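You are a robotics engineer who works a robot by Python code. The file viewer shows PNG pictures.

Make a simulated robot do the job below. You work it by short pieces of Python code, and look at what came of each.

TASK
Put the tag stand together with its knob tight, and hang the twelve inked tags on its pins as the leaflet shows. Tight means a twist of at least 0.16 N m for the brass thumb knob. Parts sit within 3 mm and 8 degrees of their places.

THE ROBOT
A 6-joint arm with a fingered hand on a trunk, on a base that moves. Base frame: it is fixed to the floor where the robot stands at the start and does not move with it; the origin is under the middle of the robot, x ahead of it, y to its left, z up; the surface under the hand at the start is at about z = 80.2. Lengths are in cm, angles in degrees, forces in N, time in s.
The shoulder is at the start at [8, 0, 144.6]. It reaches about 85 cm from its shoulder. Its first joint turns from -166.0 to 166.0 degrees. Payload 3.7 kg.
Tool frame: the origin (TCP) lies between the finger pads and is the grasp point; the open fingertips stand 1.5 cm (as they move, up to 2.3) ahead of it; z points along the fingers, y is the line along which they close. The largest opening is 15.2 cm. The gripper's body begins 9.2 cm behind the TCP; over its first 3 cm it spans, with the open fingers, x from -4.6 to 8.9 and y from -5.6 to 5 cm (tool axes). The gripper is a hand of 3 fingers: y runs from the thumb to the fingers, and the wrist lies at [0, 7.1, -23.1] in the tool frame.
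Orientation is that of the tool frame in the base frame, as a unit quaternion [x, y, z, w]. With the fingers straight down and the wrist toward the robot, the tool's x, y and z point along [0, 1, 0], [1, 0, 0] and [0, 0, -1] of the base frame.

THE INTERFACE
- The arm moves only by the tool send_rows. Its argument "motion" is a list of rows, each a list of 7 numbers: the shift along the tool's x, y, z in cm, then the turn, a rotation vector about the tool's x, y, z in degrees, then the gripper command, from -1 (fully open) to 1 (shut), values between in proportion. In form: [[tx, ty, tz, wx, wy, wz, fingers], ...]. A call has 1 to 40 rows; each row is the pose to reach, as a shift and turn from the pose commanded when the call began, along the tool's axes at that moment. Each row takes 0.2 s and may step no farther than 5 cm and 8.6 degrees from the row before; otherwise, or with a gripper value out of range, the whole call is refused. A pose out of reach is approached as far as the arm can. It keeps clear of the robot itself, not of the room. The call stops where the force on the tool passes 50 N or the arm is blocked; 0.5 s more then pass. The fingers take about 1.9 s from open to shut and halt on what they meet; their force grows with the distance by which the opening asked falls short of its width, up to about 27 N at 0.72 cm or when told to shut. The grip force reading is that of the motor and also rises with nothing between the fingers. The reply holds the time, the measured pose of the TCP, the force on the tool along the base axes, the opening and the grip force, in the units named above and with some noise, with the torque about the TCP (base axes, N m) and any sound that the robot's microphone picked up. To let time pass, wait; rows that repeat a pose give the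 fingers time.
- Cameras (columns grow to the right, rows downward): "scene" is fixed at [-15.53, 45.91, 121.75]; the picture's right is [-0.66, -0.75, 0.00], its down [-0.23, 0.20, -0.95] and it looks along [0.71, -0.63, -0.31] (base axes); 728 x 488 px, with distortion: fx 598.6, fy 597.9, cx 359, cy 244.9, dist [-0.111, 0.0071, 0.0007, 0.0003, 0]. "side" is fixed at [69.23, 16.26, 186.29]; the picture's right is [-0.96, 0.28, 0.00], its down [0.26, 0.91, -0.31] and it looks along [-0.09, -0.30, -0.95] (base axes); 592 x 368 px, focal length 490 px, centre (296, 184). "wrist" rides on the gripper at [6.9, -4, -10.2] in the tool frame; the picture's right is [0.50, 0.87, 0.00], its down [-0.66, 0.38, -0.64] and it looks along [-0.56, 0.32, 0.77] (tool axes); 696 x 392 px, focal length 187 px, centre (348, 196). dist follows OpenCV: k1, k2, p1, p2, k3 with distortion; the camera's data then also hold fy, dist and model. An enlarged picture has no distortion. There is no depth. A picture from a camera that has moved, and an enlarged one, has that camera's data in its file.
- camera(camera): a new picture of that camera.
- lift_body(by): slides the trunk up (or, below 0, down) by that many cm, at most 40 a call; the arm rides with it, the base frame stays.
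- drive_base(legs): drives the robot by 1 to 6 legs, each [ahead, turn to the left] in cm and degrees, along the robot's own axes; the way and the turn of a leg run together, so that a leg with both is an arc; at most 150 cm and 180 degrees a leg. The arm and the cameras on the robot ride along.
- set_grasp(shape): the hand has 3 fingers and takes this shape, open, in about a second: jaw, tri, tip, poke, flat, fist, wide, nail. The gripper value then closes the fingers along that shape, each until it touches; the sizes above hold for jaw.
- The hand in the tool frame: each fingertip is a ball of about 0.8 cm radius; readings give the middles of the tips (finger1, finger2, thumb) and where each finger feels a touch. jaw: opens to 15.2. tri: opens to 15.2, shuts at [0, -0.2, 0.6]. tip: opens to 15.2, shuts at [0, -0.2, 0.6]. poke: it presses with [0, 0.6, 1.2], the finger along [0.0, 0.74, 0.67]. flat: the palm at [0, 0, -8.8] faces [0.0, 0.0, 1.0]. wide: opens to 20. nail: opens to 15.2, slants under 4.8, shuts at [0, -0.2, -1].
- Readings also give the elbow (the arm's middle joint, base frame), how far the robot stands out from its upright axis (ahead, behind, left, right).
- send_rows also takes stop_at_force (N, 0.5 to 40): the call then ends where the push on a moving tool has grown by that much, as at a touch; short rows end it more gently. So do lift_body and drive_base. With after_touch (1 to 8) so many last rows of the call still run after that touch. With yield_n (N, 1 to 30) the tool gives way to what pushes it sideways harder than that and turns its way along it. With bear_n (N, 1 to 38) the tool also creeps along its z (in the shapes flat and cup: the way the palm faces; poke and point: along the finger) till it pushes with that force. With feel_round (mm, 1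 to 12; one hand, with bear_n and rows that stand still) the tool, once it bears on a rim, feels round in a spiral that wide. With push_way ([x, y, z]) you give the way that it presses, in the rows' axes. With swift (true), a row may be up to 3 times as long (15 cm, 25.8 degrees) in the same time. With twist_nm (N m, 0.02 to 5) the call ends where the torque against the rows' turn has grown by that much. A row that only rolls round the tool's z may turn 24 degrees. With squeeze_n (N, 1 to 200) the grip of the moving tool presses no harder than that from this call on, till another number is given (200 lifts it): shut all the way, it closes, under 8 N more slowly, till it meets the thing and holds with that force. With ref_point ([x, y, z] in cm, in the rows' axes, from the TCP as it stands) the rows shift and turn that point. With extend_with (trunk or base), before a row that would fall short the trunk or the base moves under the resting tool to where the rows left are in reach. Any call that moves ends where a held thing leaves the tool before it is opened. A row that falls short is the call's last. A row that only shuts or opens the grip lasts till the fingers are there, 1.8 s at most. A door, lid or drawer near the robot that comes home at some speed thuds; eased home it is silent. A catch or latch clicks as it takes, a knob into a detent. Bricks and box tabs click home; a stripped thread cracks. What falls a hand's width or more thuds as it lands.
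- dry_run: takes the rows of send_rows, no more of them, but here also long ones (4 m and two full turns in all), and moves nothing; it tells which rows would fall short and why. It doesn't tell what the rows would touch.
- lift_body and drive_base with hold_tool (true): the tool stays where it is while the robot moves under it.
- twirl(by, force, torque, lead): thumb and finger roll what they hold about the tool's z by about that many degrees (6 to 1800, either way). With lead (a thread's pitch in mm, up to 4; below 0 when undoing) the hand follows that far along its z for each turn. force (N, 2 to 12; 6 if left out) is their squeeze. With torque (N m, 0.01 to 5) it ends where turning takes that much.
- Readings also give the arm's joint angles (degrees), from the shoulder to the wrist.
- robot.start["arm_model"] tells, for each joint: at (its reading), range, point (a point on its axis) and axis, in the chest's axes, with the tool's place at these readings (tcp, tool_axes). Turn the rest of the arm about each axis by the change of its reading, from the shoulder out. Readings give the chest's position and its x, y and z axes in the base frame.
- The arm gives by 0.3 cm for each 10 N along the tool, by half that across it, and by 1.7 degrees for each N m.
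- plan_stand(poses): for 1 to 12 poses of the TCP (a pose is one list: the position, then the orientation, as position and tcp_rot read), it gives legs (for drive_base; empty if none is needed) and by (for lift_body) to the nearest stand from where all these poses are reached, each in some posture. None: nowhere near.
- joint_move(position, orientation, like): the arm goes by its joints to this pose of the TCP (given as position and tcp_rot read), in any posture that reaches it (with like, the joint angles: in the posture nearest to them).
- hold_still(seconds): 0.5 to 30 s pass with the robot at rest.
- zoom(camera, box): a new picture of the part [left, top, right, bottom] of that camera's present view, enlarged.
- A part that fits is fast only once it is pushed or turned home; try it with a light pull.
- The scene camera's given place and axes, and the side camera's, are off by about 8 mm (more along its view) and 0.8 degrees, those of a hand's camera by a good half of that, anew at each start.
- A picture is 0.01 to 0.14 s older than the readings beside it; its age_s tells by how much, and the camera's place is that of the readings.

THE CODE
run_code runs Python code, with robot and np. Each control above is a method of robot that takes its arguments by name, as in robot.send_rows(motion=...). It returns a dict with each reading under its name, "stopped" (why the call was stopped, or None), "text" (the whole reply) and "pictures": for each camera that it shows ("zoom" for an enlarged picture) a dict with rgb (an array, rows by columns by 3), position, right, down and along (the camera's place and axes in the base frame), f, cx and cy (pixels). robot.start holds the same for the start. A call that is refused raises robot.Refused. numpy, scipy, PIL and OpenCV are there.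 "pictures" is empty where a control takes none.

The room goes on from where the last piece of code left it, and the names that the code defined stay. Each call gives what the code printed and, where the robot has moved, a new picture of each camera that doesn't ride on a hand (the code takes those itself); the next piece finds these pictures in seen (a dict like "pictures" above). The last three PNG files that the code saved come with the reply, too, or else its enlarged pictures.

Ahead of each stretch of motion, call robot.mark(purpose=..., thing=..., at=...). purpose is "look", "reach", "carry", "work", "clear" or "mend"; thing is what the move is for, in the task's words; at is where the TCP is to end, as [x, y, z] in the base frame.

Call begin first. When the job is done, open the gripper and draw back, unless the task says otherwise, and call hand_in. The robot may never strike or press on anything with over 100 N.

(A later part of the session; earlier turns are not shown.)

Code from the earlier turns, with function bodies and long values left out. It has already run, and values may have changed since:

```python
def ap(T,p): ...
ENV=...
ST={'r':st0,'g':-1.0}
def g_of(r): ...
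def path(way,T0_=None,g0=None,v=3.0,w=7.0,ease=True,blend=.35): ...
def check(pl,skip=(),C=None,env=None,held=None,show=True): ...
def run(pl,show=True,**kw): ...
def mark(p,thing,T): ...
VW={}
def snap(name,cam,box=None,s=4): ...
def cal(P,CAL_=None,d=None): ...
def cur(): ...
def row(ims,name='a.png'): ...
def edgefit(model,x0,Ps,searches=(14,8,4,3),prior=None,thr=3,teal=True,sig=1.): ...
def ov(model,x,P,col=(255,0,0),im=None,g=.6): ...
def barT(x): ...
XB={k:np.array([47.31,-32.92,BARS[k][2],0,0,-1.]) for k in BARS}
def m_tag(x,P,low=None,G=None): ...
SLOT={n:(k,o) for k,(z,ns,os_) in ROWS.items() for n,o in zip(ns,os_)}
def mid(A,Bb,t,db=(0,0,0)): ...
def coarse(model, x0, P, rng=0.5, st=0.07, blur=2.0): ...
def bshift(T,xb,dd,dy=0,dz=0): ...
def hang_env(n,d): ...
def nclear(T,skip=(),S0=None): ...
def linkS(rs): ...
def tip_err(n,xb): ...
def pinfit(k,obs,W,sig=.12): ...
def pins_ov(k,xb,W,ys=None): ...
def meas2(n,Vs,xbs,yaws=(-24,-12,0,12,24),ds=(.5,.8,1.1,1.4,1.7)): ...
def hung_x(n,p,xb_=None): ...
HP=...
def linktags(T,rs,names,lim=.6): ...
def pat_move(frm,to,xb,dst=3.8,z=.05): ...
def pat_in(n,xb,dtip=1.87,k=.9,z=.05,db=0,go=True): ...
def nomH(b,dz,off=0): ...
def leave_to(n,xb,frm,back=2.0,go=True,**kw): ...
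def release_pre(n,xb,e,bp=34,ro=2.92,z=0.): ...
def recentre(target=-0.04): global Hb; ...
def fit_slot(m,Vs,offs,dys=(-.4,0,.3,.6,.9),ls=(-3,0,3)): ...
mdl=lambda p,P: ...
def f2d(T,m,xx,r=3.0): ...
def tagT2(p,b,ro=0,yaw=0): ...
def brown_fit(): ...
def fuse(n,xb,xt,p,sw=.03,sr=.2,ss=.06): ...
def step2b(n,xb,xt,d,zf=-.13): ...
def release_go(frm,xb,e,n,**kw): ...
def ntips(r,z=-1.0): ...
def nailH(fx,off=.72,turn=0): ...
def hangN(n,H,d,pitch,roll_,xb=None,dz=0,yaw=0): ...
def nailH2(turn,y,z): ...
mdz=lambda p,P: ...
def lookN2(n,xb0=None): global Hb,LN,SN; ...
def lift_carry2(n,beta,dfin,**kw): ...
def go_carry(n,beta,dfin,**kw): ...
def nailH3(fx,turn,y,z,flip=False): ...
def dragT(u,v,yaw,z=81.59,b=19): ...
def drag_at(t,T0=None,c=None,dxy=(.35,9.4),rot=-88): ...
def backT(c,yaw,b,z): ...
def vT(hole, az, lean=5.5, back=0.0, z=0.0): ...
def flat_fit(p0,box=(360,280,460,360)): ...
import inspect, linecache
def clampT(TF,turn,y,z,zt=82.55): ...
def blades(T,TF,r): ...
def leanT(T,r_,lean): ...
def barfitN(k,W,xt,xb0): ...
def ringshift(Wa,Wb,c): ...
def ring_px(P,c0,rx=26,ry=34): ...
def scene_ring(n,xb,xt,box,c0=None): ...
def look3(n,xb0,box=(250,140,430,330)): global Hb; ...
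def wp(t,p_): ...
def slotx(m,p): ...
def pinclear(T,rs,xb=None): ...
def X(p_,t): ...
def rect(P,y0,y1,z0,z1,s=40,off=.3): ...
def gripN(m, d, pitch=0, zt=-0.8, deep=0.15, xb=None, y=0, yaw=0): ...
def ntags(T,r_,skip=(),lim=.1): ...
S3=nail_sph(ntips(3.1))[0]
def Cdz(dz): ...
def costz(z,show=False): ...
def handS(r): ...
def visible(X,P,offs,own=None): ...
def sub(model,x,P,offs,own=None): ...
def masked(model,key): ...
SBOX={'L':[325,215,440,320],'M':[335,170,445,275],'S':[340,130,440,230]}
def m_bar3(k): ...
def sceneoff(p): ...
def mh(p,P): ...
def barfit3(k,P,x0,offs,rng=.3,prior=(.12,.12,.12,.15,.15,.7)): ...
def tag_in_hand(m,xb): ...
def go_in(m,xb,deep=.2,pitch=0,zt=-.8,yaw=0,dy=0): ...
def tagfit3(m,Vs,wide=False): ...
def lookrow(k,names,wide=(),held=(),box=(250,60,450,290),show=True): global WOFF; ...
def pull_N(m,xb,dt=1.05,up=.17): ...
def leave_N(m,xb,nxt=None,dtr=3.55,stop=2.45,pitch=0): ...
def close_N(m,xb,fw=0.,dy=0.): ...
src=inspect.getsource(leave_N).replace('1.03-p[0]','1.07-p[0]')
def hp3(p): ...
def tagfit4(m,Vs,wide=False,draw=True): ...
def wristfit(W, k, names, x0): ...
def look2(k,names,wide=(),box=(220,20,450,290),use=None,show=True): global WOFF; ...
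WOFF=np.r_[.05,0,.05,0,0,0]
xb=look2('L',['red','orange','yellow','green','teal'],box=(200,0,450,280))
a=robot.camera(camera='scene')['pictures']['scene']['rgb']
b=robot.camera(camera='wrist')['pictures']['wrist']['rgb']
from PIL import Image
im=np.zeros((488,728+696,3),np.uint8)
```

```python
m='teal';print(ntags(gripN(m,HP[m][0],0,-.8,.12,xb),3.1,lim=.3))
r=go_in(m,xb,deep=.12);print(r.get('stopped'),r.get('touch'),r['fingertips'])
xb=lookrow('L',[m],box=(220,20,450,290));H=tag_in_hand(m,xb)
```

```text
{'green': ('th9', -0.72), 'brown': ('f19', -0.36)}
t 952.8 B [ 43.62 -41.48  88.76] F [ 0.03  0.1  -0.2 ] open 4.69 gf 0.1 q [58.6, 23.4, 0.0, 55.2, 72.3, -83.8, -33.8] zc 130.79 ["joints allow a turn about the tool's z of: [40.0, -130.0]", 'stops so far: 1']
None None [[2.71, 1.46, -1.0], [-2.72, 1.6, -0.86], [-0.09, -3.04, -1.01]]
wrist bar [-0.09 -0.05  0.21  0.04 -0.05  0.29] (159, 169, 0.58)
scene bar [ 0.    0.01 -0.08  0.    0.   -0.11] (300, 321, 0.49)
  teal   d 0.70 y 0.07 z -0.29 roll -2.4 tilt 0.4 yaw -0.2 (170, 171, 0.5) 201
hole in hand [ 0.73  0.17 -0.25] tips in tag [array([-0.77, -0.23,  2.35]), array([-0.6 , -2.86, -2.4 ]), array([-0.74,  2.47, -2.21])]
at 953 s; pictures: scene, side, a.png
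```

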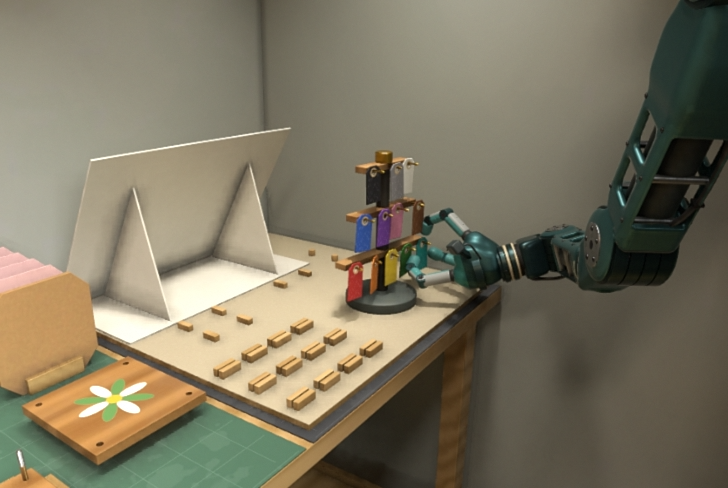

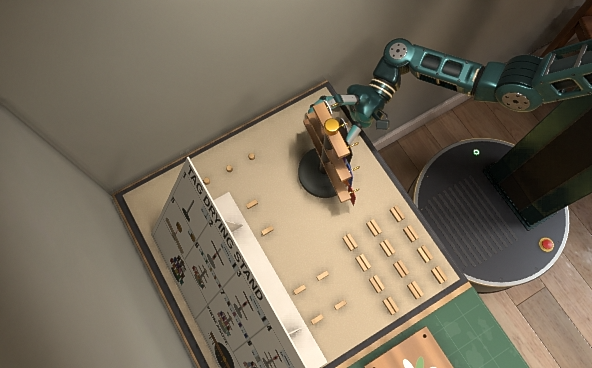

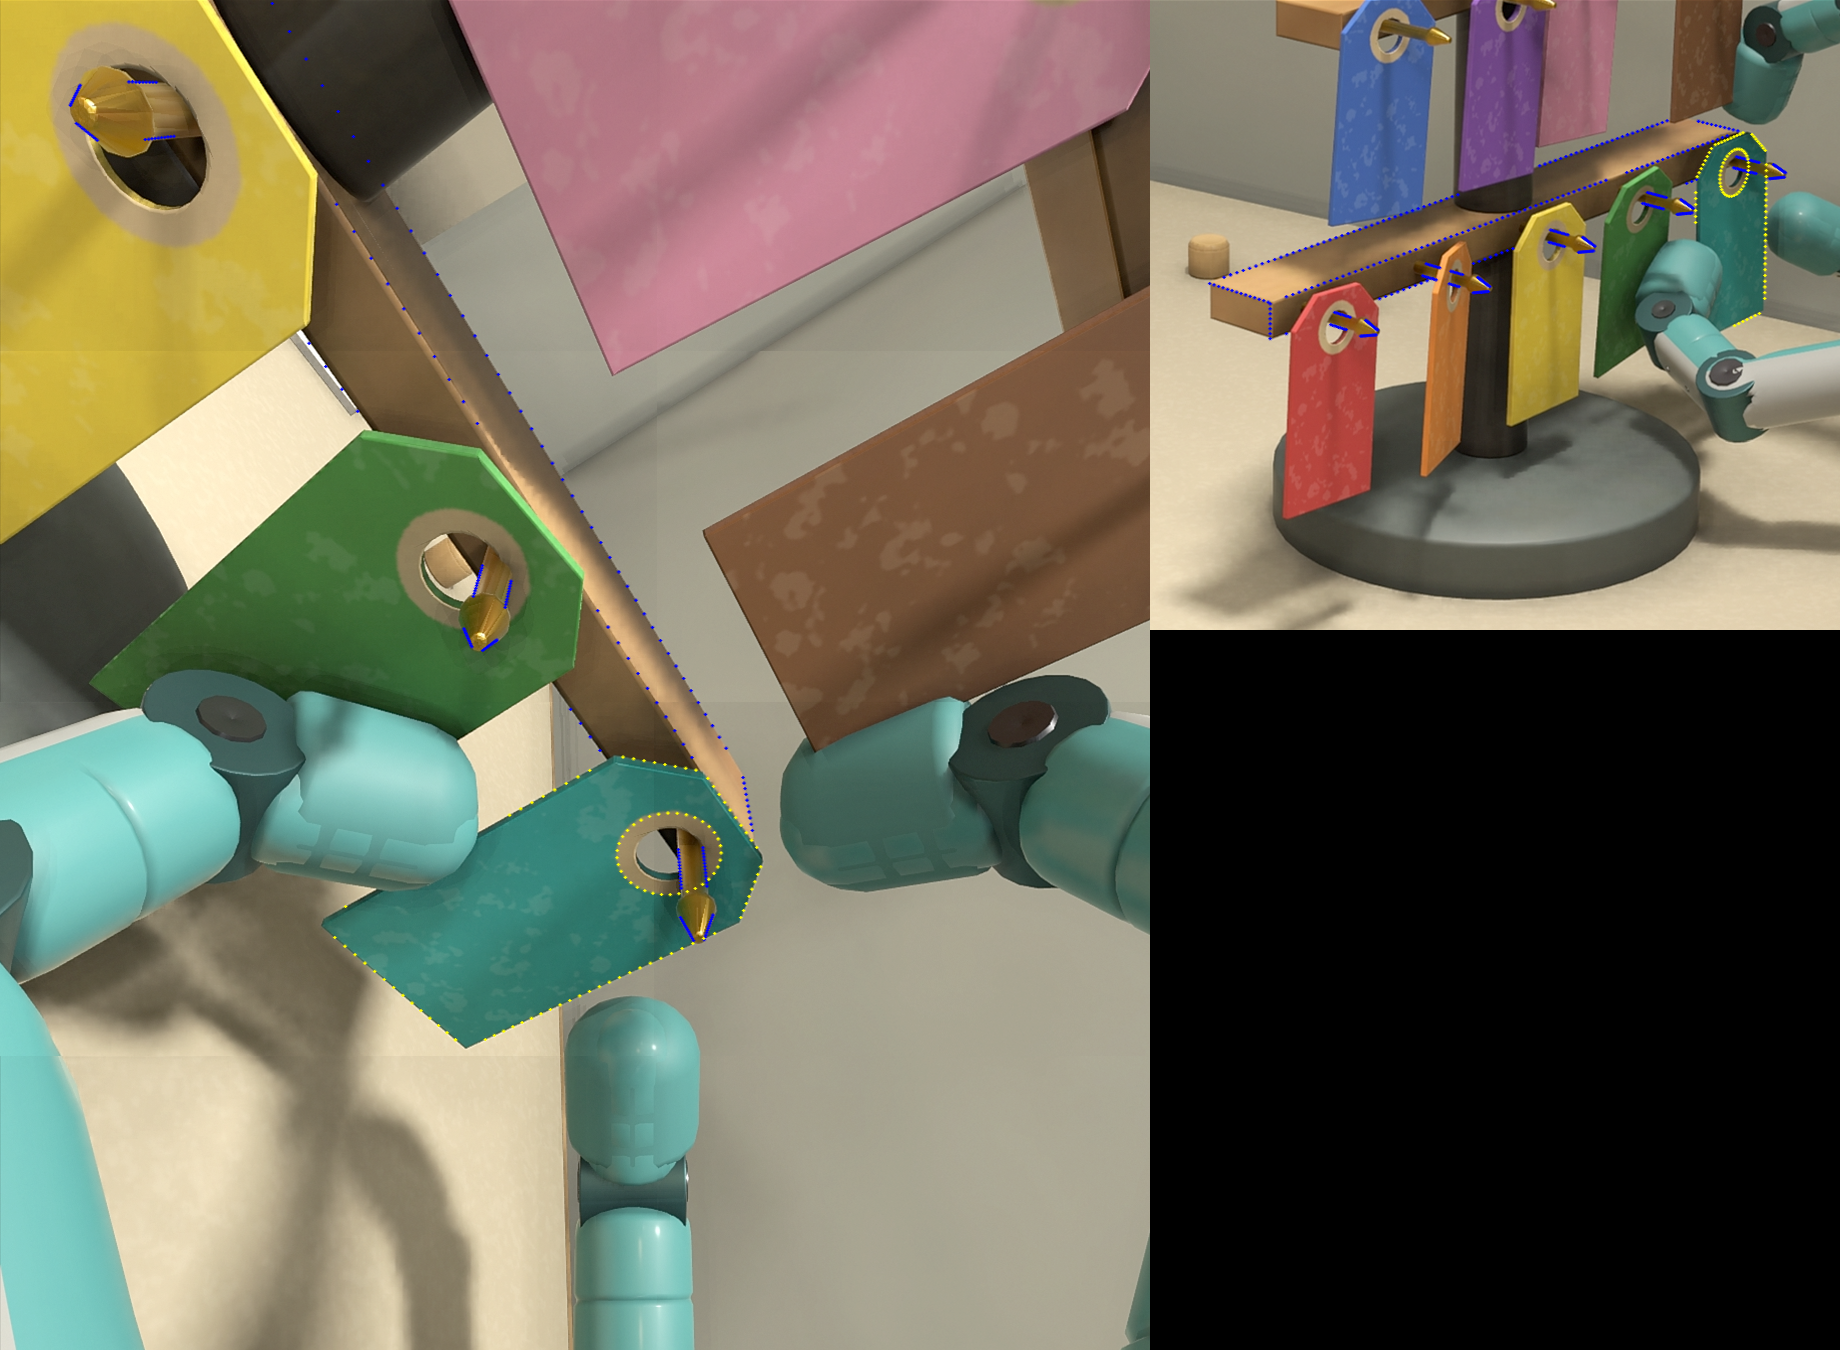

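```python
ok=close_N(m,xb,.0,.12);HP[m]=HP[m]*[1,.3,1,.3,0,0]-[.1,0,0,0,0,0]
xb=lookrow('L',[m],held=(m,),box=(220,20,450,290))
if ok:
    r=pull_N(m,xb,1.08);xb=lookrow('L',[m],held=(m,),box=(220,20,450,290))
```

```text
t 954.1 B [ 43.61 -41.39  88.8 ] F [-0.23  0.68  0.3 ] open 3.31 gf 3.2 q [58.5, 23.2, 0.0, 55.6, 72.3, -83.7, -33.6] zc 130.79 ['mean force: [0.03, -0.03, 0.07]', 'touch: [[1.47, 1.27, -0.33], [-1.76, 0.66, -0.3], [-0.16, -2.07, -0.33]]', "joints allow a turn about the tool's z of: [40.0, -130.0]", 'stops so far: 1']
[[1.47, 1.27, -0.33], [-1.76, 0.66, -0.3], [-0.16, -2.07, -0.33]] [[2.17, 1.19, -1.11], [-1.95, 1.2, -1.0], [0.0, -2.63, -1.02]]
wrist bar [-0.03 -0.06  0.06  0.03 -0.14  0.22] (142, 154, 0.55)
scene bar [ 0.01  0.02 -0.08  0.    0.   -0.08] (295, 323, 0.52)
  teal   d 0.48 y 0.14 z -0.28 roll -3.9 tilt 2.2 yaw 0.4 (128, 131, 0.51) 158
t 958.1 B [ 43.16 -41.34  88.84] F [-0.94 -0.78  0.  ] open 3.25 gf 2.9 q [59.2, 22.3, 0.0, 57.3, 72.1, -84.7, -33.0] zc 130.79 ['touch: [[1.43, 1.26, -0.31], [-1.83, 0.68, -0.26], [-0.23, -2.14, -0.34]]', "joints allow a turn about the tool's z of: [40.0, -130.0]", 'stops so far: 1']
[[1.43, 1.26, -0.31], [-1.83, 0.68, -0.26], [-0.23, -2.14, -0.34]]
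wrist bar [-0.03 -0.05  0.06 -0.05 -0.08  0.06] (148, 160, 0.58)
scene bar [ 0.01  0.02 -0.07  0.    0.   -0.1 ] (293, 324, 0.5)
  teal   d 1.14 y 0.11 z -0.14 roll -4.1 tilt 2.3 yaw 0.1 (134, 136, 0.41) 158
at 958 s; pictures: scene, side, a.png
```

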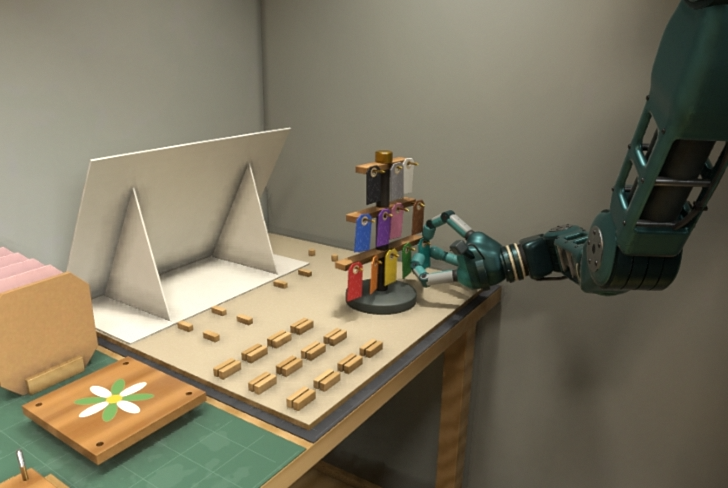

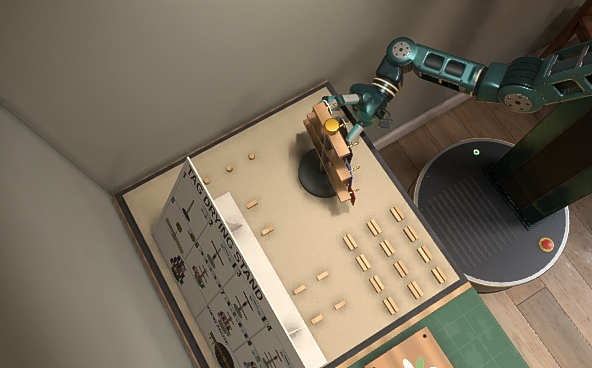

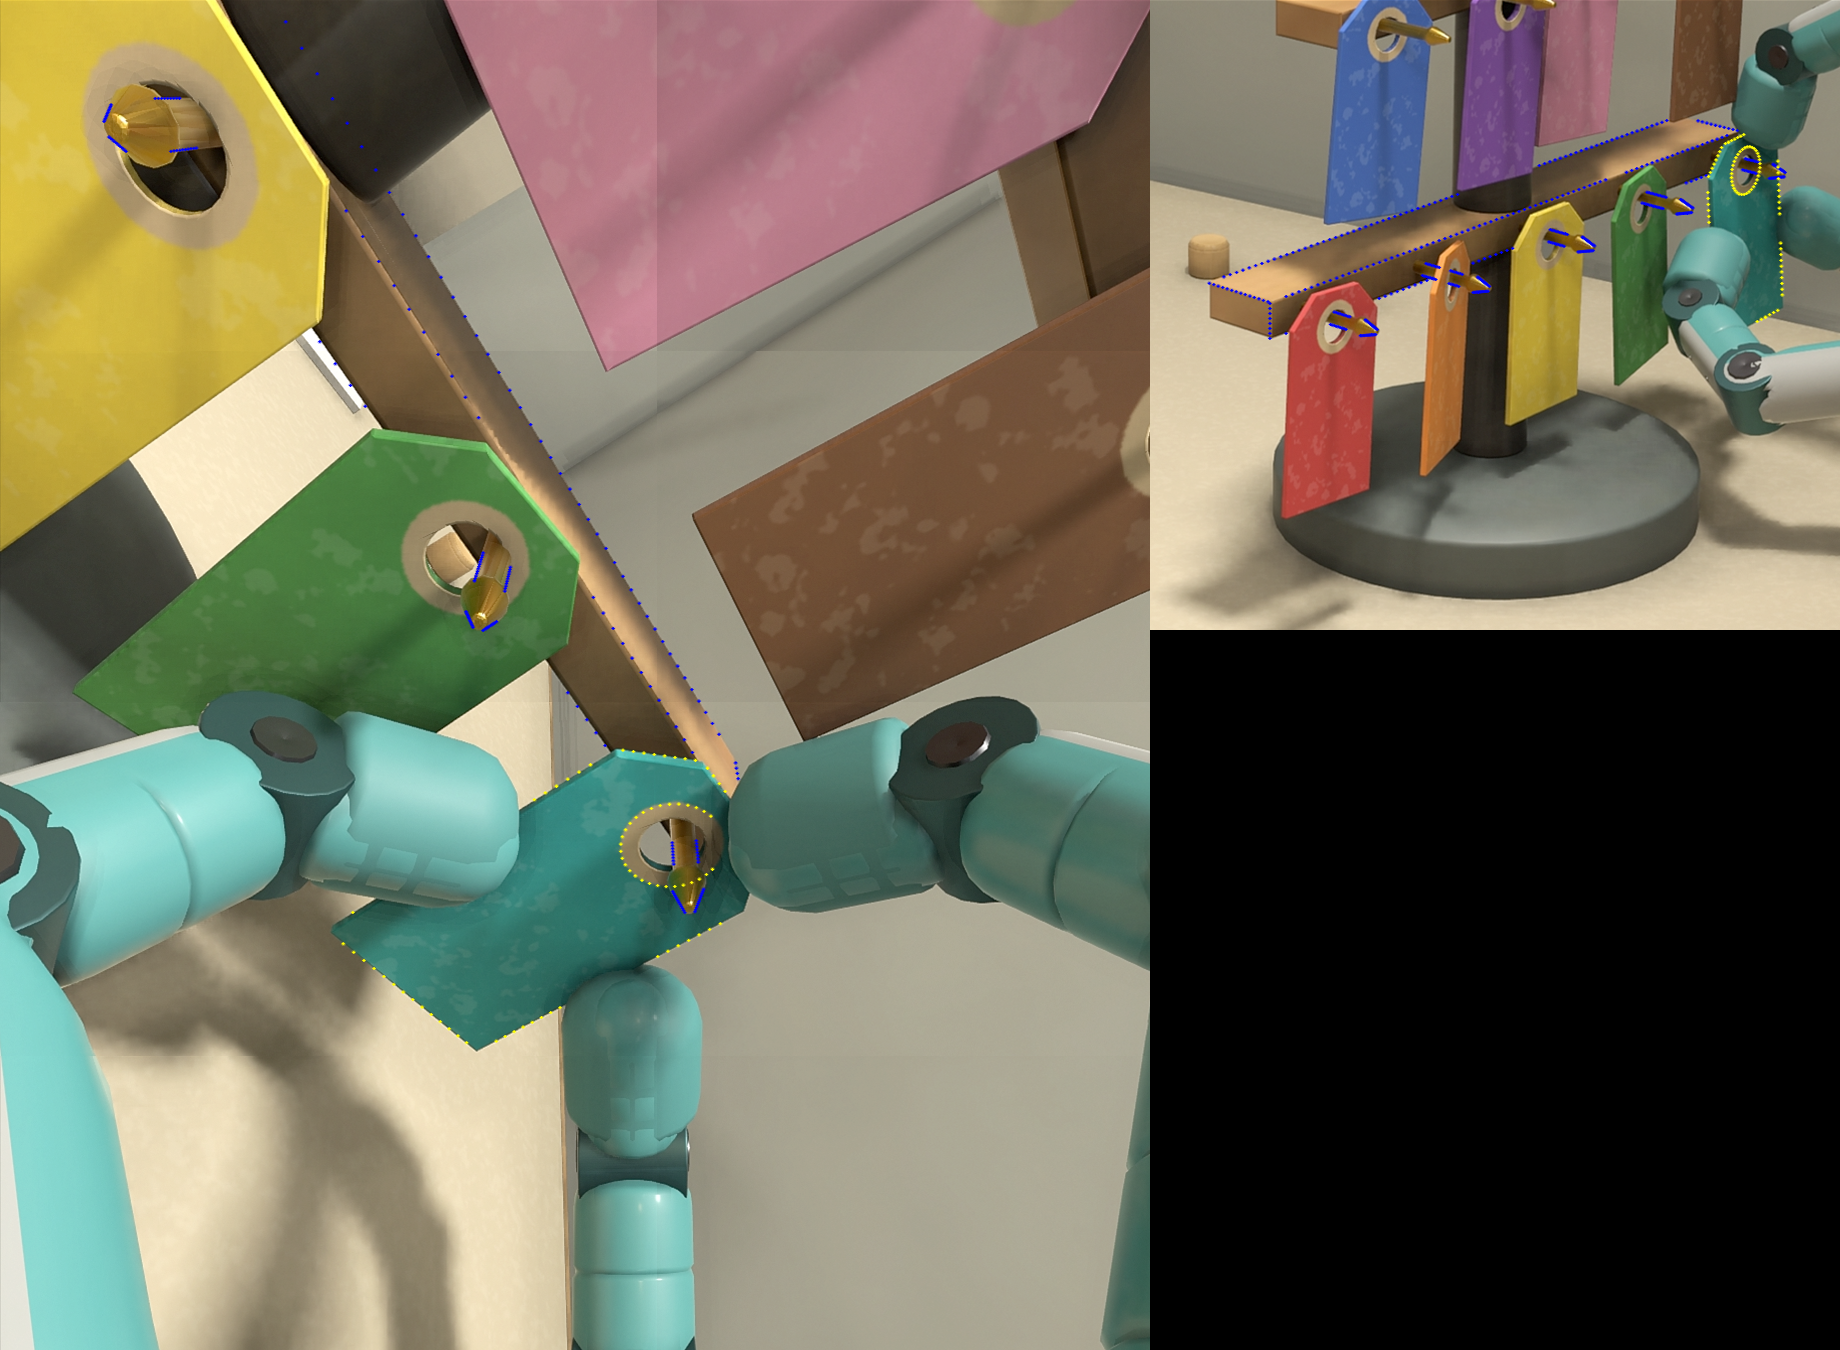

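```python
HP['green']=np.array([.75,0,-.285,0,0,15.])
tagfit4('green',[VW['w_last'],VW['Cs']],True);tagfit4('green',[VW['Cs']],True,draw=False);tagfit4('green',[VW['w_last']],True,draw=False);tagfit4('yellow',[VW['w_last'],VW['Cs']],draw=False)
row([VW['w_last']['im'],VW['Cs']['im']])
```

```text
green  d 0.77 roll -5.9 yaw 11.9 (154, 165, 0.65) 226
  green  d 0.78 roll -6.3 yaw 11.7 (102, 104, 0.55) 120
  green  d 0.73 roll -5.7 yaw 11.6 (56, 61, 0.6) 98
  yellow d 0.89 roll 1.5 yaw 4.0 (130, 141, 0.61) 199
at 958 s; pictures: a.png
```

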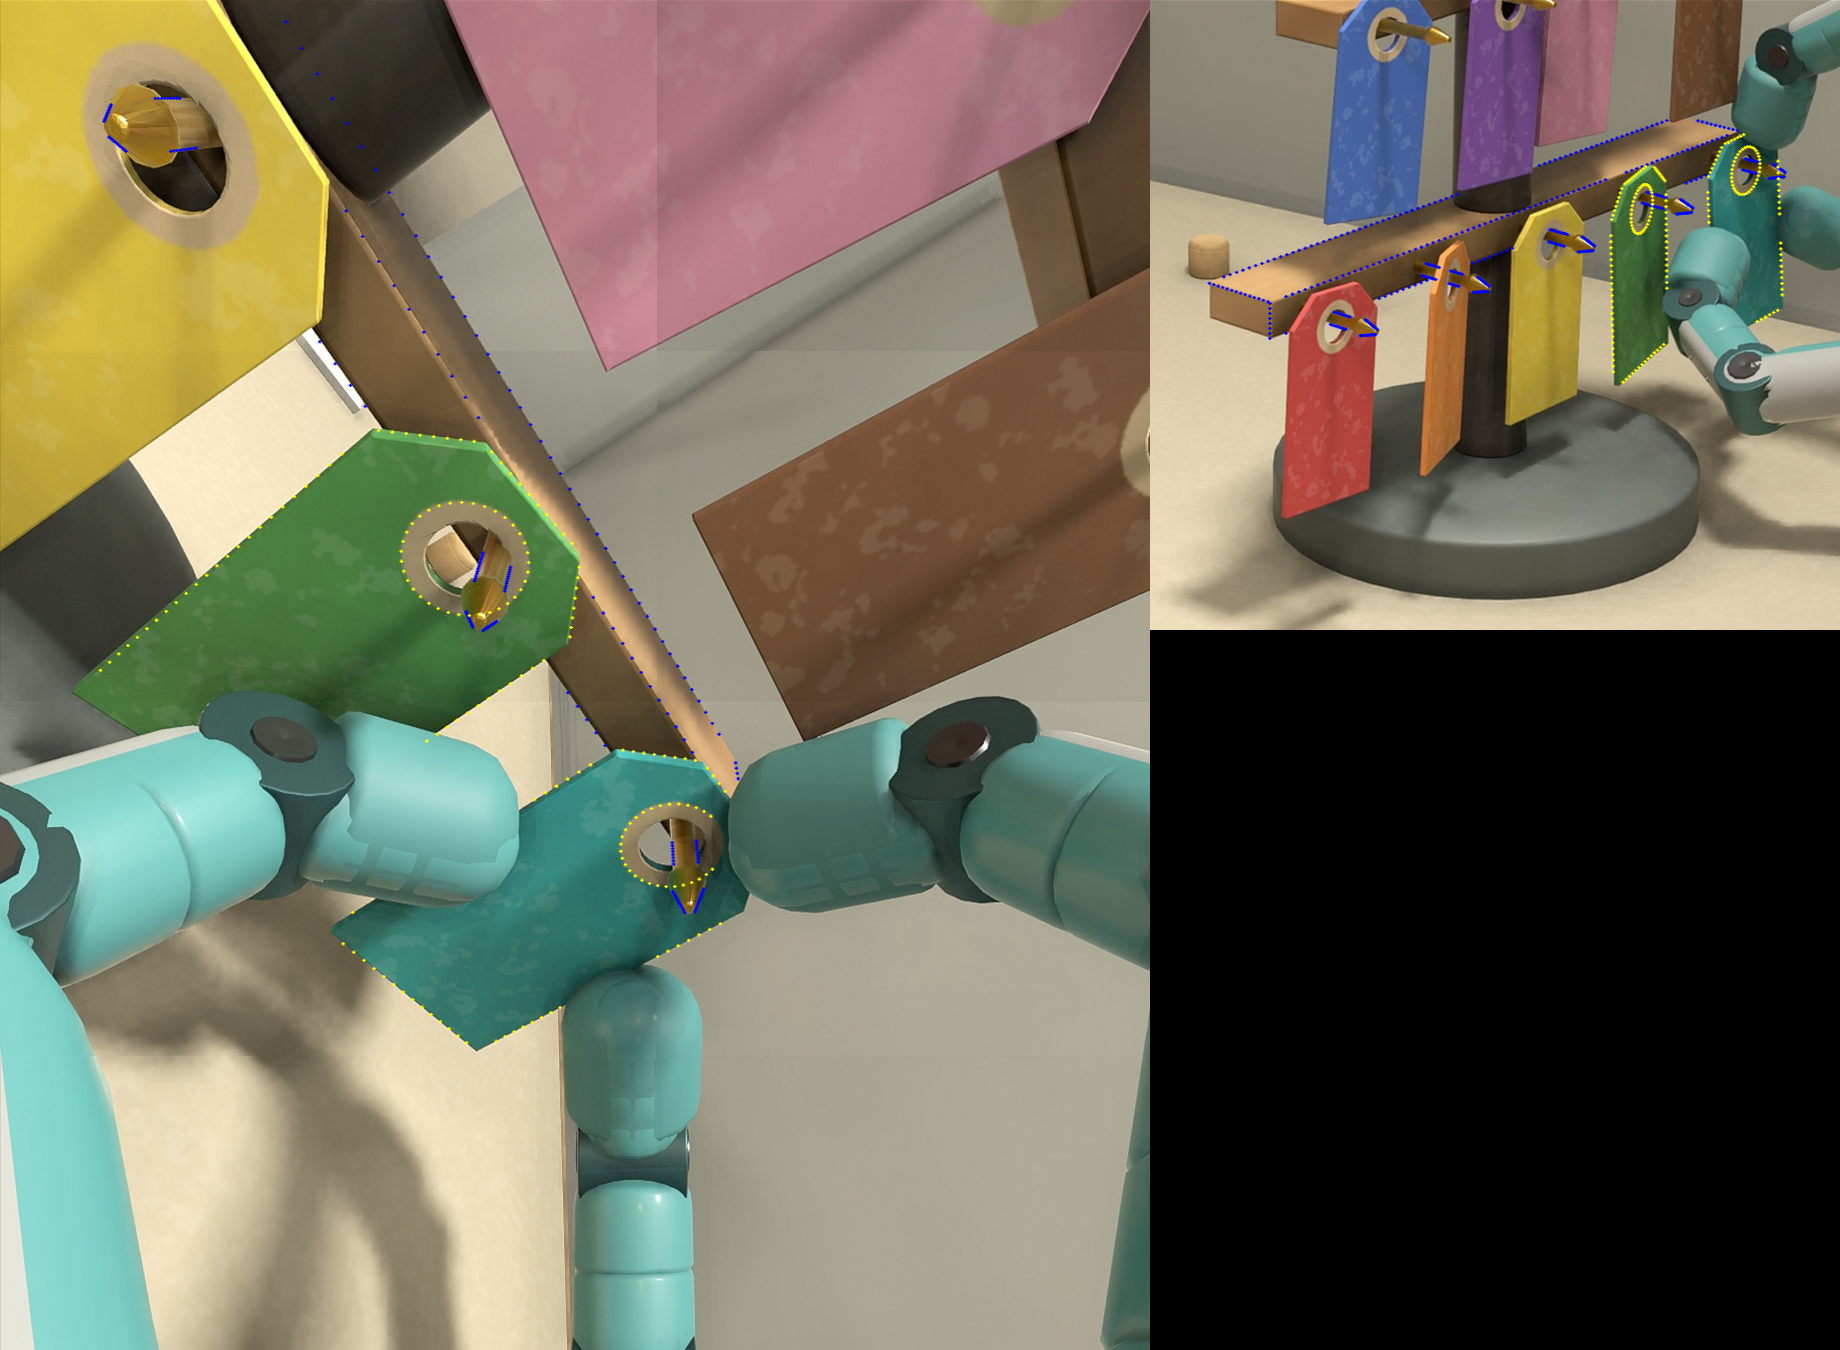

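```python
def leave_N(m,xb,nxt=None,dtr=3.55,stop=2.45,pitch=0,dt=1.07,yaw=0,go=True,lim=.15):
    p=HP[m].copy();Tc_=cur();g=g_of(3.1);dz=min(0,-.2-p[2]);y=-p[1];dd=np.clip(dt-p[0],-lim,lim)
    pl=[(bshift(Tc_,xb,dd,y,dz),ST['g'])]+[(bshift(Tc_,xb,dd+d_,y,dz),g) for d_ in(0,0,.1,.5,1.2)]
    A=pl[-1][0];Tb=bshift(A,xb,dtr-(p[0]+dd+1.2))
    if go:HP[m]=np.array([p[0]+dd-.08,0,-.285,0,0,0.]);hang_env(m,float(HP[m][0]));mark('clear',m+' tag',Tb)
    if nxt is None:return pl+[(mid(A,Tb,.6),g),(Tb,g)]
    k2=SLOT[nxt][0];x2=XB[k2]+WOFF;Tg=gripN(nxt,HP[nxt][0],pitch,-.8,0,x2,0,yaw);T1=bshift(Tg,x2,dtr-HP[nxt][0]);T2=bshift(Tg,x2,max(stop,2.95-HP[nxt][0]))
    p2=path([(Tb,g),(T1,g),(T2,g)],T0_=A,g0=g,v=2.0,w=5,blend=.25);p2+=[p2[-1]]
    w=[nclear(T,tuple(SLOT),S3)[0][:2] for T,g_ in p2];wt=[min([v[1] for v in ntags(T,3.1,lim=3).values()] or [3]) for T,g_ in p2];print(w,wt)
    o,bad=check(p2,skip=tuple(ENV));assert not bad and min(a[0] for a in w)>.2
    if not go:return pl,p2
    r=run(pl);mark('reach',nxt+' tag',Tg);return run(p2)
print(SLOT)
HP['green']=hp3([.77,-6,11.8]);HP['yellow']=hp3([.93,1,4])
for yw in(0,8,12):
    T=gripN('green',.77,0,-.8,.12,xb,0,yw);H=np.linalg.inv(T)@barT(hung_x('green',HP['green'],xb))
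    print(yw,ntags(T,3.1,lim=.4),nclear(T,tuple(SLOT),S3)[:2],[ap(np.linalg.inv(H),t).round(2) for t in np.array([[2.71,1.46,-1],[-2.72,1.6,-.86],[-.09,-3.04,-1.01]])])
pl,p2=leave_N('teal',xb,'green',dt=1.33,yaw=11,go=False,lim=.3)
```

```text
{'red': ('L', 8.84), 'orange': ('L', 4.42), 'yellow': ('L', 0), 'green': ('L', -4.42), 'teal': ('L', -8.84), 'blue': ('M', 6.63), 'purple': ('M', 2.21), 'pink': ('M', -2.21), 'brown': ('M', -6.63), 'black': ('S', 4.42), 'grey': ('S', 0), 'white': ('S', -4.42)}
0 {'yellow': ('th9', -0.21), 'green': ('th9', 0.23), 'teal': ('f29', -0.63), 'brown': ('f19', -0.32)} [(0.9, 'pL1', 'f19'), (1.06, 'spP', 'th8')] [array([-0.81, -0.18,  2.27]), array([-1.26, -2.49, -2.63]), array([-0.31,  2.74, -2.12])]
8 {'yellow': ('th9', 0.19), 'green': ('th9', 0.29), 'teal': ('f28', -0.94), 'brown': ('f19', -0.45)} [(0.9, 'pL1', 'f19'), (1.31, 'barL', 'f19')] [array([-0.84, -0.32,  2.26]), array([-0.89, -2.66, -2.65]), array([-0.69,  2.65, -2.13])]
12 {'yellow': ('th9', 0.38), 'green': ('th9', 0.34), 'teal': ('f27', -0.93), 'brown': ('f19', -0.52)} [(0.9, 'pL1', 'f19'), (1.3, 'barL', 'f19')] [array([-0.85, -0.38,  2.25]), array([-0.7 , -2.72, -2.65]), array([-0.87,  2.59, -2.14])]
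[(1.69, 'pL0'), (1.96, 'pL0'), (1.88, 'pL0'), (1.79, 'pL1'), (1.56, 'pL1'), (1.56, 'pL1')] [2.12, 2.04, 1.87, 1.75, 1.43, 1.43]
rows 6 unreach [] clear [(5.18, 'wall', 'wrist', 0), (10.7, 'column', 'arm', 0), (12.99, 'table', 'wrist', 4)]
  qmin [ 60.  19.  59.  70. -95. -36.] qmax [ 62.  21.  61.  72. -87. -33.] maxstep [1. 1. 1. 1. 3. 1.]
at 958 s; pictures: none, as the robot has not moved
```

```python
r=leave_N('teal',xb,'green',dt=1.33,yaw=9,lim=.3)
xb=look2('L',['orange','yellow','green','teal'],box=(200,0,450,280))
```

```text
[(1.69, 'pL0'), (1.96, 'pL0'), (1.92, 'pL0'), (1.79, 'pL1'), (1.57, 'pL1'), (1.57, 'pL1')] [2.09, 2.06, 1.93, 1.83, 1.52, 1.52]
rows 6 unreach [] clear [(5.18, 'wall', 'wrist', 0), (10.7, 'column', 'arm', 0), (13.18, 'table', 'wrist', 4)]
  qmin [ 59.  19.  61.  70. -94. -35.] qmax [ 62.  19.  62.  72. -87. -33.] maxstep [1. 0. 1. 0. 2. 1.]
t 960.3 B [ 41.64 -41.13  88.84] F [ 0.32 -0.71 -0.3 ] open 4.76 gf 0.1 q [60.8, 20.5, 0.0, 60.3, 71.8, -86.5, -32.3] zc 130.79 ["joints allow a turn about the tool's z of: [50.0, -130.0]", 'stops so far: 1']
t 961.7 B [ 41.58 -36.67  88.57] F [-0.76 -0.52  0.1 ] open 4.76 gf 0.0 q [59.5, 19.5, 0.0, 61.7, 70.2, -93.7, -34.7] zc 130.79 ["joints allow a turn about the tool's z of: [60.0, -130.0]", 'stops so far: 1']
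scene [ 0.01  0.01 -0.07  0.    0.   -0.05] (272, 295, 0.5)
  orange d 1.10 roll 7.5 yaw 24.1 (87, 96, 0.55) 124
  yellow d 0.90 roll 1.7 yaw 4.0 (98, 99, 0.44) 124
  green  d 0.77 roll -6.1 yaw 11.7 (101, 102, 0.46) 116
  teal   d 1.33 roll 1.3 yaw 2.4 (50, 50, 0.31) 54
wrist [-0.04 -0.02  0.14 -0.03 -0.21 -0.06] (422, 451, 0.52)
at 962 s; pictures: scene, side, a.png
```

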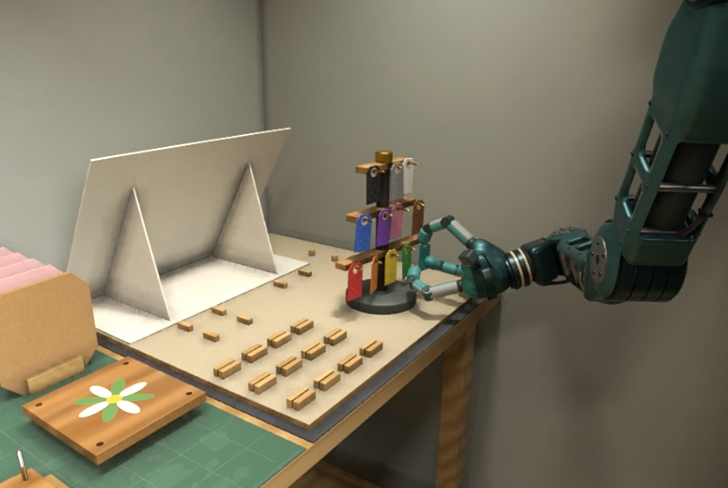

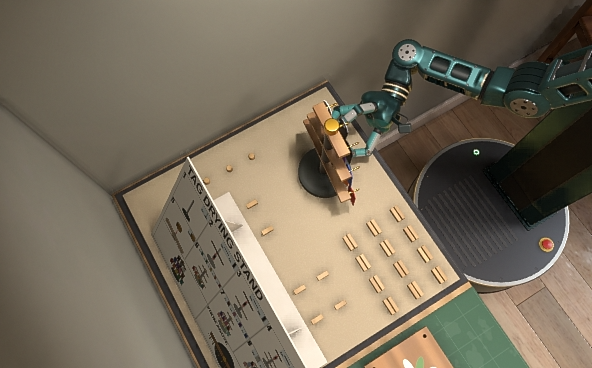

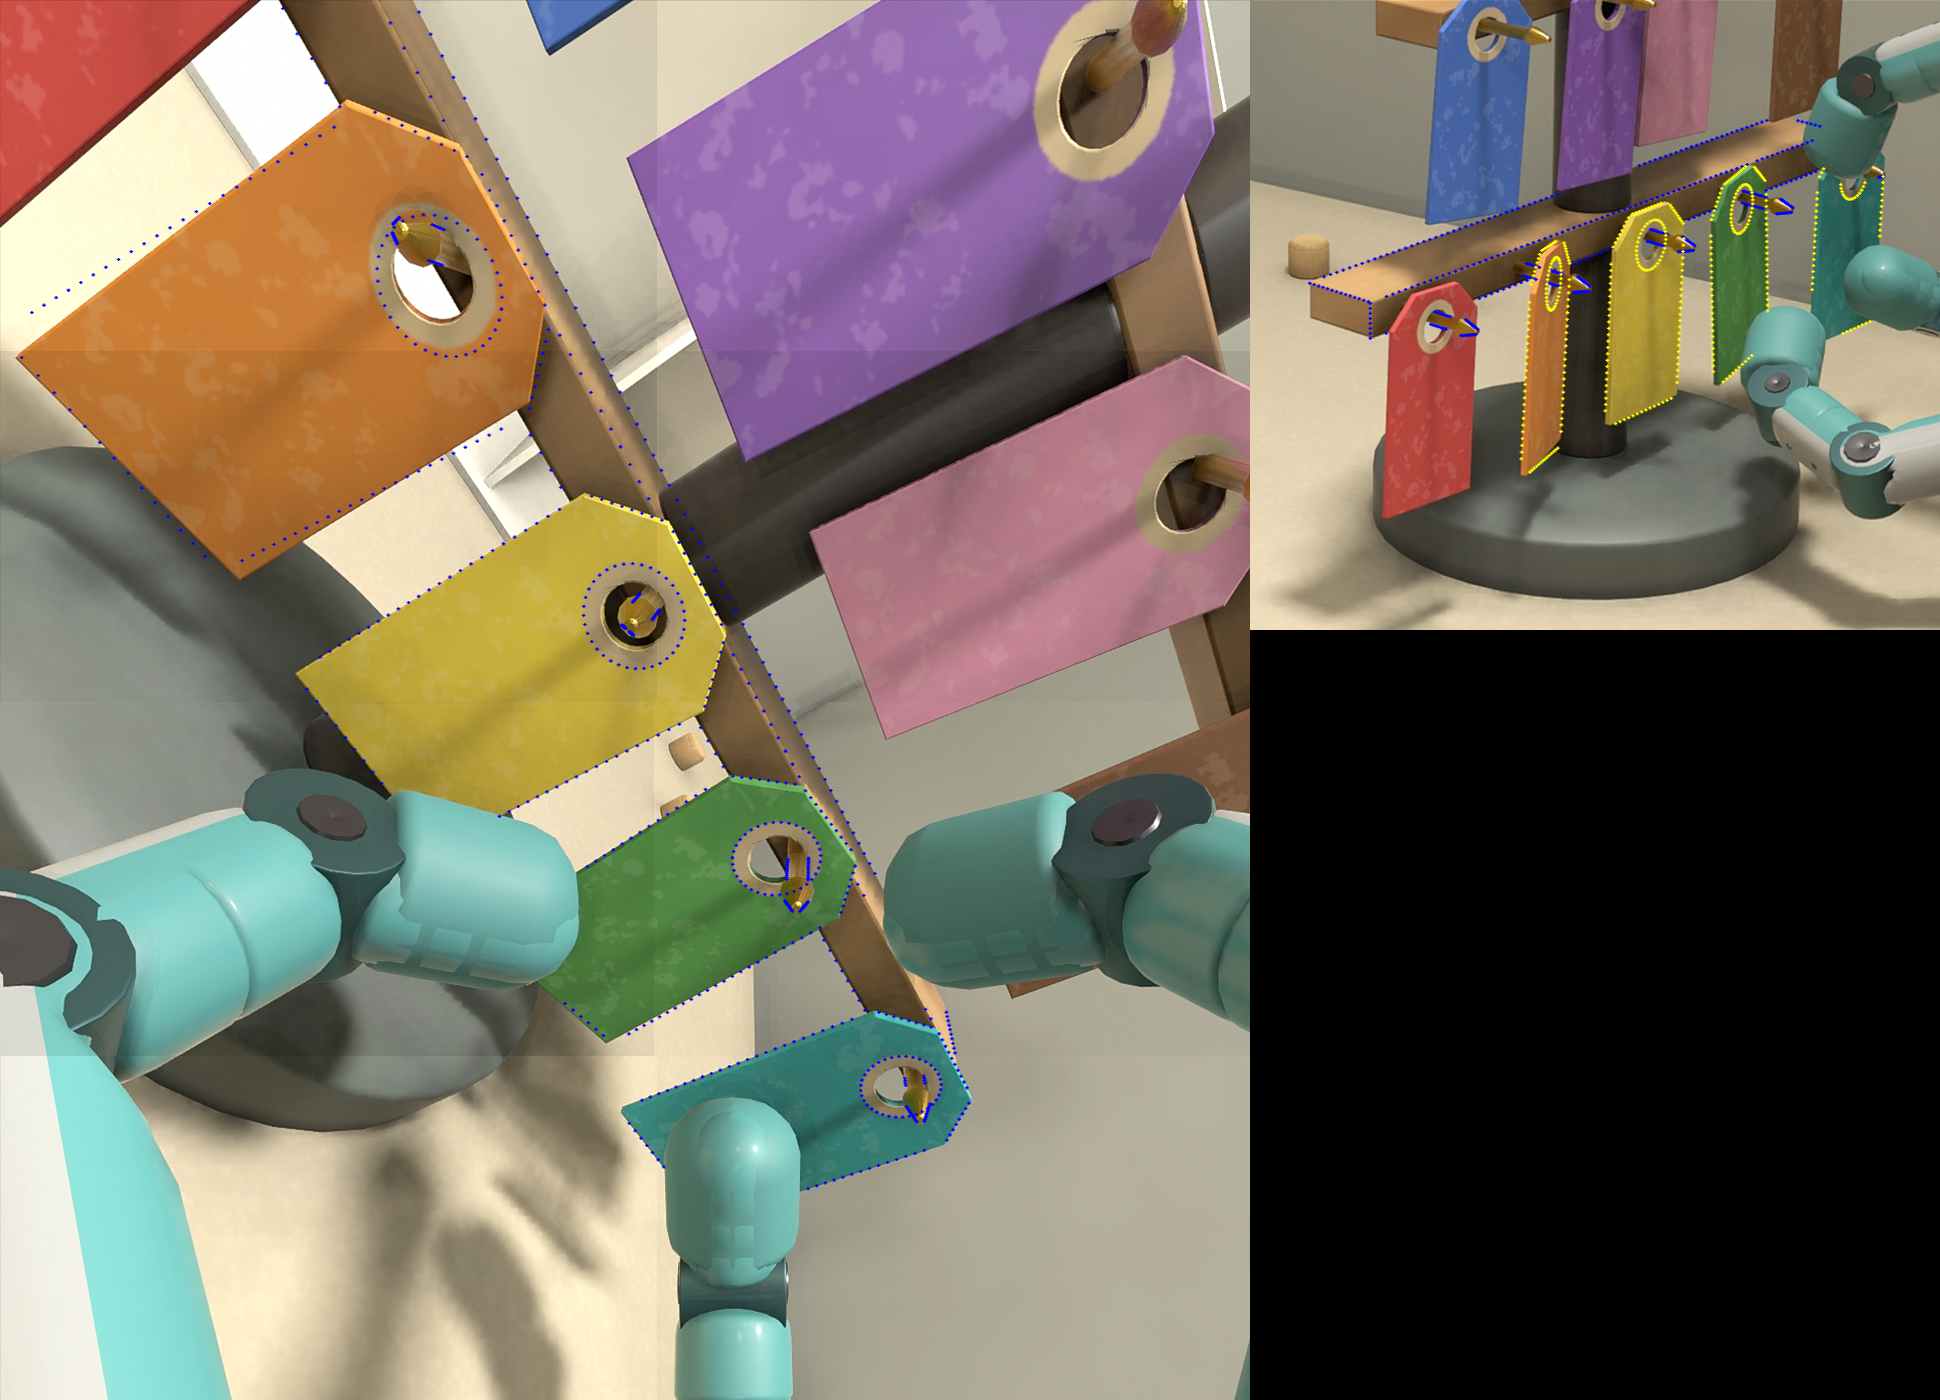

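```python
for m_ in('red','orange','yellow','green','teal'):
    tagfit4(m_,[VW['w_last'],VW['Cs']],draw=False)
for m_ in('orange','yellow','green','teal'):
    p0=HP[m_].copy();tagfit4(m_,[VW['w_last']],m_=='orange',draw=False);
    if m_!='orange':HP[m_]=p0
tagfit4('orange',[VW['w_last'],VW['Cs']],draw=False)
```

```text
red    d 0.91 roll 2.8 yaw 2.4 (93, 98, 0.42) 147
  orange d 1.09 roll 4.5 yaw 23.6 (125, 140, 0.69) 248
  yellow d 0.90 roll 1.6 yaw 3.8 (184, 185, 0.53) 238
  green  d 0.76 roll -5.4 yaw 11.6 (176, 177, 0.51) 222
  teal   d 1.33 roll 1.4 yaw 2.0 (133, 135, 0.4) 160
  orange d 1.03 roll 3.4 yaw 22.3 (80, 86, 0.58) 124
  yellow d 0.89 roll 1.5 yaw 3.2 (96, 97, 0.49) 114
  green  d 0.74 roll -5.2 yaw 11.4 (88, 88, 0.49) 106
  teal   d 1.33 roll 1.3 yaw 1.8 (87, 89, 0.45) 107
  orange d 1.09 roll 4.4 yaw 23.6 (127, 148, 0.69) 248
at 962 s; pictures: none, as the robot has not moved
```

```python
def scene_row(k,names=None,wide=()):
    Cc=snap('Cs'+k,'scene',SBOX[k],6);Cc['hs']=handS(ST['r'])
    Cc['offs']={kk:XB[kk]+np.r_[0,0,-.05,0,0,0] for kk in XB};x,info,mm=barfit3(k,Cc,Cc['offs'][k],Cc['offs']);print(k,'scene',x-XB[k],info);Cc['offs'][k]=x;Cc['im']=ov(mm,x,Cc,g=.8,col=(0,0,255))
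    for m_ in (names or [n for n in SLOT if SLOT[n][0]==k]):tagfit4(m_,[Cc],m_ in wide)
    return Cc
print({k:v[[0,3,5]] for k,v in HP.items()})
a=scene_row('M',wide=('brown','purple'));b=scene_row('S');c=scene_row('L',['red','yellow'])
row([a['im'],b['im']])
```

```text
{'teal': array([1.33, 1.41, 2.04]), 'green': array([ 0.8 , -5.42, 11.62]), 'yellow': array([0.89, 1.6 , 3.85]), 'orange': array([ 1.03,  4.37, 23.57]), 'red': array([0.9 , 2.76, 2.45]), 'pink': array([0.18, 5.19, 1.5 ]), 'blue': array([0.37, 2.57, 1.73]), 'brown': array([ 1.49, -0.25,  1.06]), 'purple': array([0.97, 2.64, 1.68]), 'black': array([ 0.43, -1.89, -1.41]), 'white': array([0.45, 3.85, 2.68]), 'grey': array([ 1.63, -3.79, -1.11])}
M scene [ 0.01  0.   -0.04  0.    0.    0.05] (237, 248, 0.5)
  blue   d 0.32 roll 5.0 yaw -6.1 (107, 107, 0.43) 124
  purple d 0.90 roll 5.5 yaw 2.0 (112, 114, 0.44) 124
  pink   d 0.16 roll 5.6 yaw 0.7 (81, 81, 0.34) 100
  brown  d 1.42 roll 2.2 yaw 1.2 (100, 100, 0.35) 117
S scene [ 0.02  0.01 -0.05  0.    0.    1.29] (169, 176, 0.53)
  black  d 0.40 roll -1.4 yaw -1.6 (107, 110, 0.48) 124
  grey   d 1.62 roll -3.2 yaw -1.2 (99, 105, 0.45) 124
  white  d 0.46 roll 4.1 yaw 1.8 (86, 88, 0.43) 96
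L scene [ 0.01  0.01 -0.07  0.    0.   -0.04] (265, 289, 0.49)
  red    d 0.96 roll 2.7 yaw 0.4 (98, 101, 0.72) 124
  yellow d 0.90 roll 1.8 yaw 3.9 (98, 99, 0.47) 124
at 962 s; pictures: a.png
```

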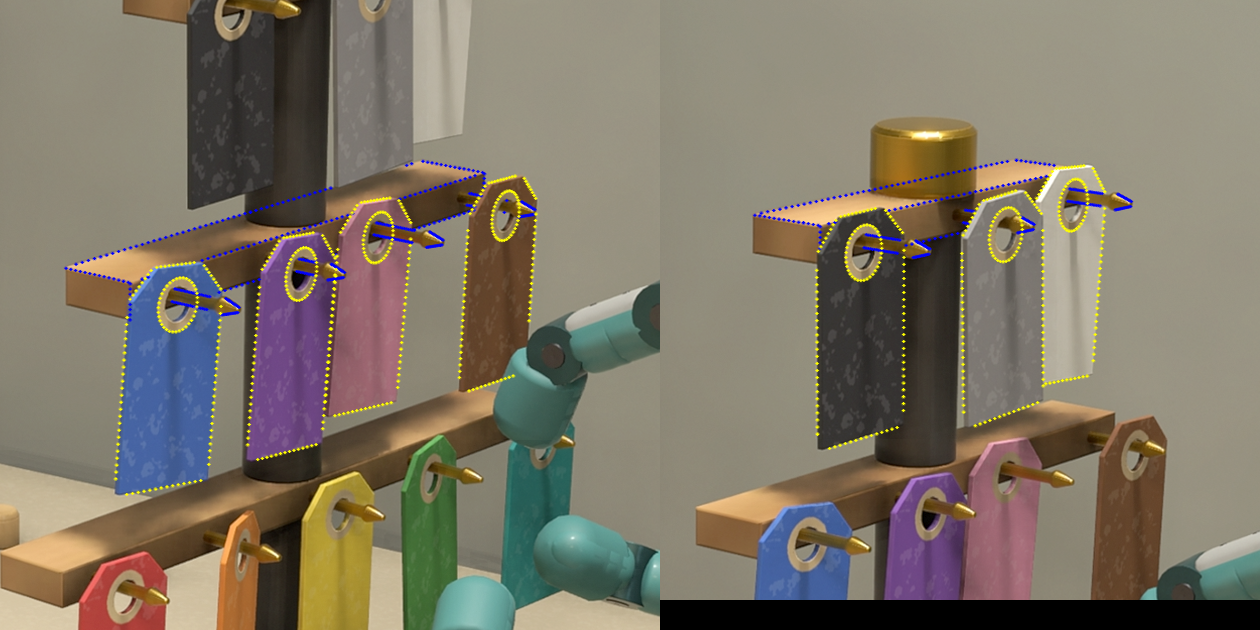

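```python
m='green';HP[m]=hp3([.76,-5.4,11.6]);HP['yellow']=hp3([.9,1.6,3.8])
r=go_in(m,xb,deep=.14,yaw=9,dy=.1);print(r.get('stopped'),r.get('touch'),r['fingertips'])
HP['teal']=hp3([1.1,0,-30])
xb=lookrow('L',[m],box=(220,20,450,290));H=tag_in_hand(m,xb)
```

```text
t 964.3 B [ 44.27 -36.9   88.79] F [ 0.33 -0.3   0.1 ] open 4.76 gf 0.2 q [56.6, 23.3, 0.0, 55.0, 71.2, -90.1, -36.6] zc 130.79 ["joints allow a turn about the tool's z of: [40.0, -130.0]", 'stops so far: 1']
None None [[2.67, 1.61, -1.02], [-2.64, 1.59, -0.93], [0.0, -3.06, -0.95]]
wrist bar [ 0.06 -0.    0.07  0.04 -0.08  0.06] (186, 203, 0.56)
scene bar [ 0.01  0.02 -0.08  0.    0.   -0.07] (286, 309, 0.52)
  green  d 0.82 y 0.21 z -0.28 roll -4.6 tilt 0.7 yaw 11.7 (184, 188, 0.48) 210
hole in hand [ 0.83  0.19 -0.18] tips in tag [array([-0.9 , -0.45,  2.26]), array([-0.85, -2.71, -2.55]), array([-0.61,  2.62, -2.15])]
at 964 s; pictures: scene, side, a.png
```

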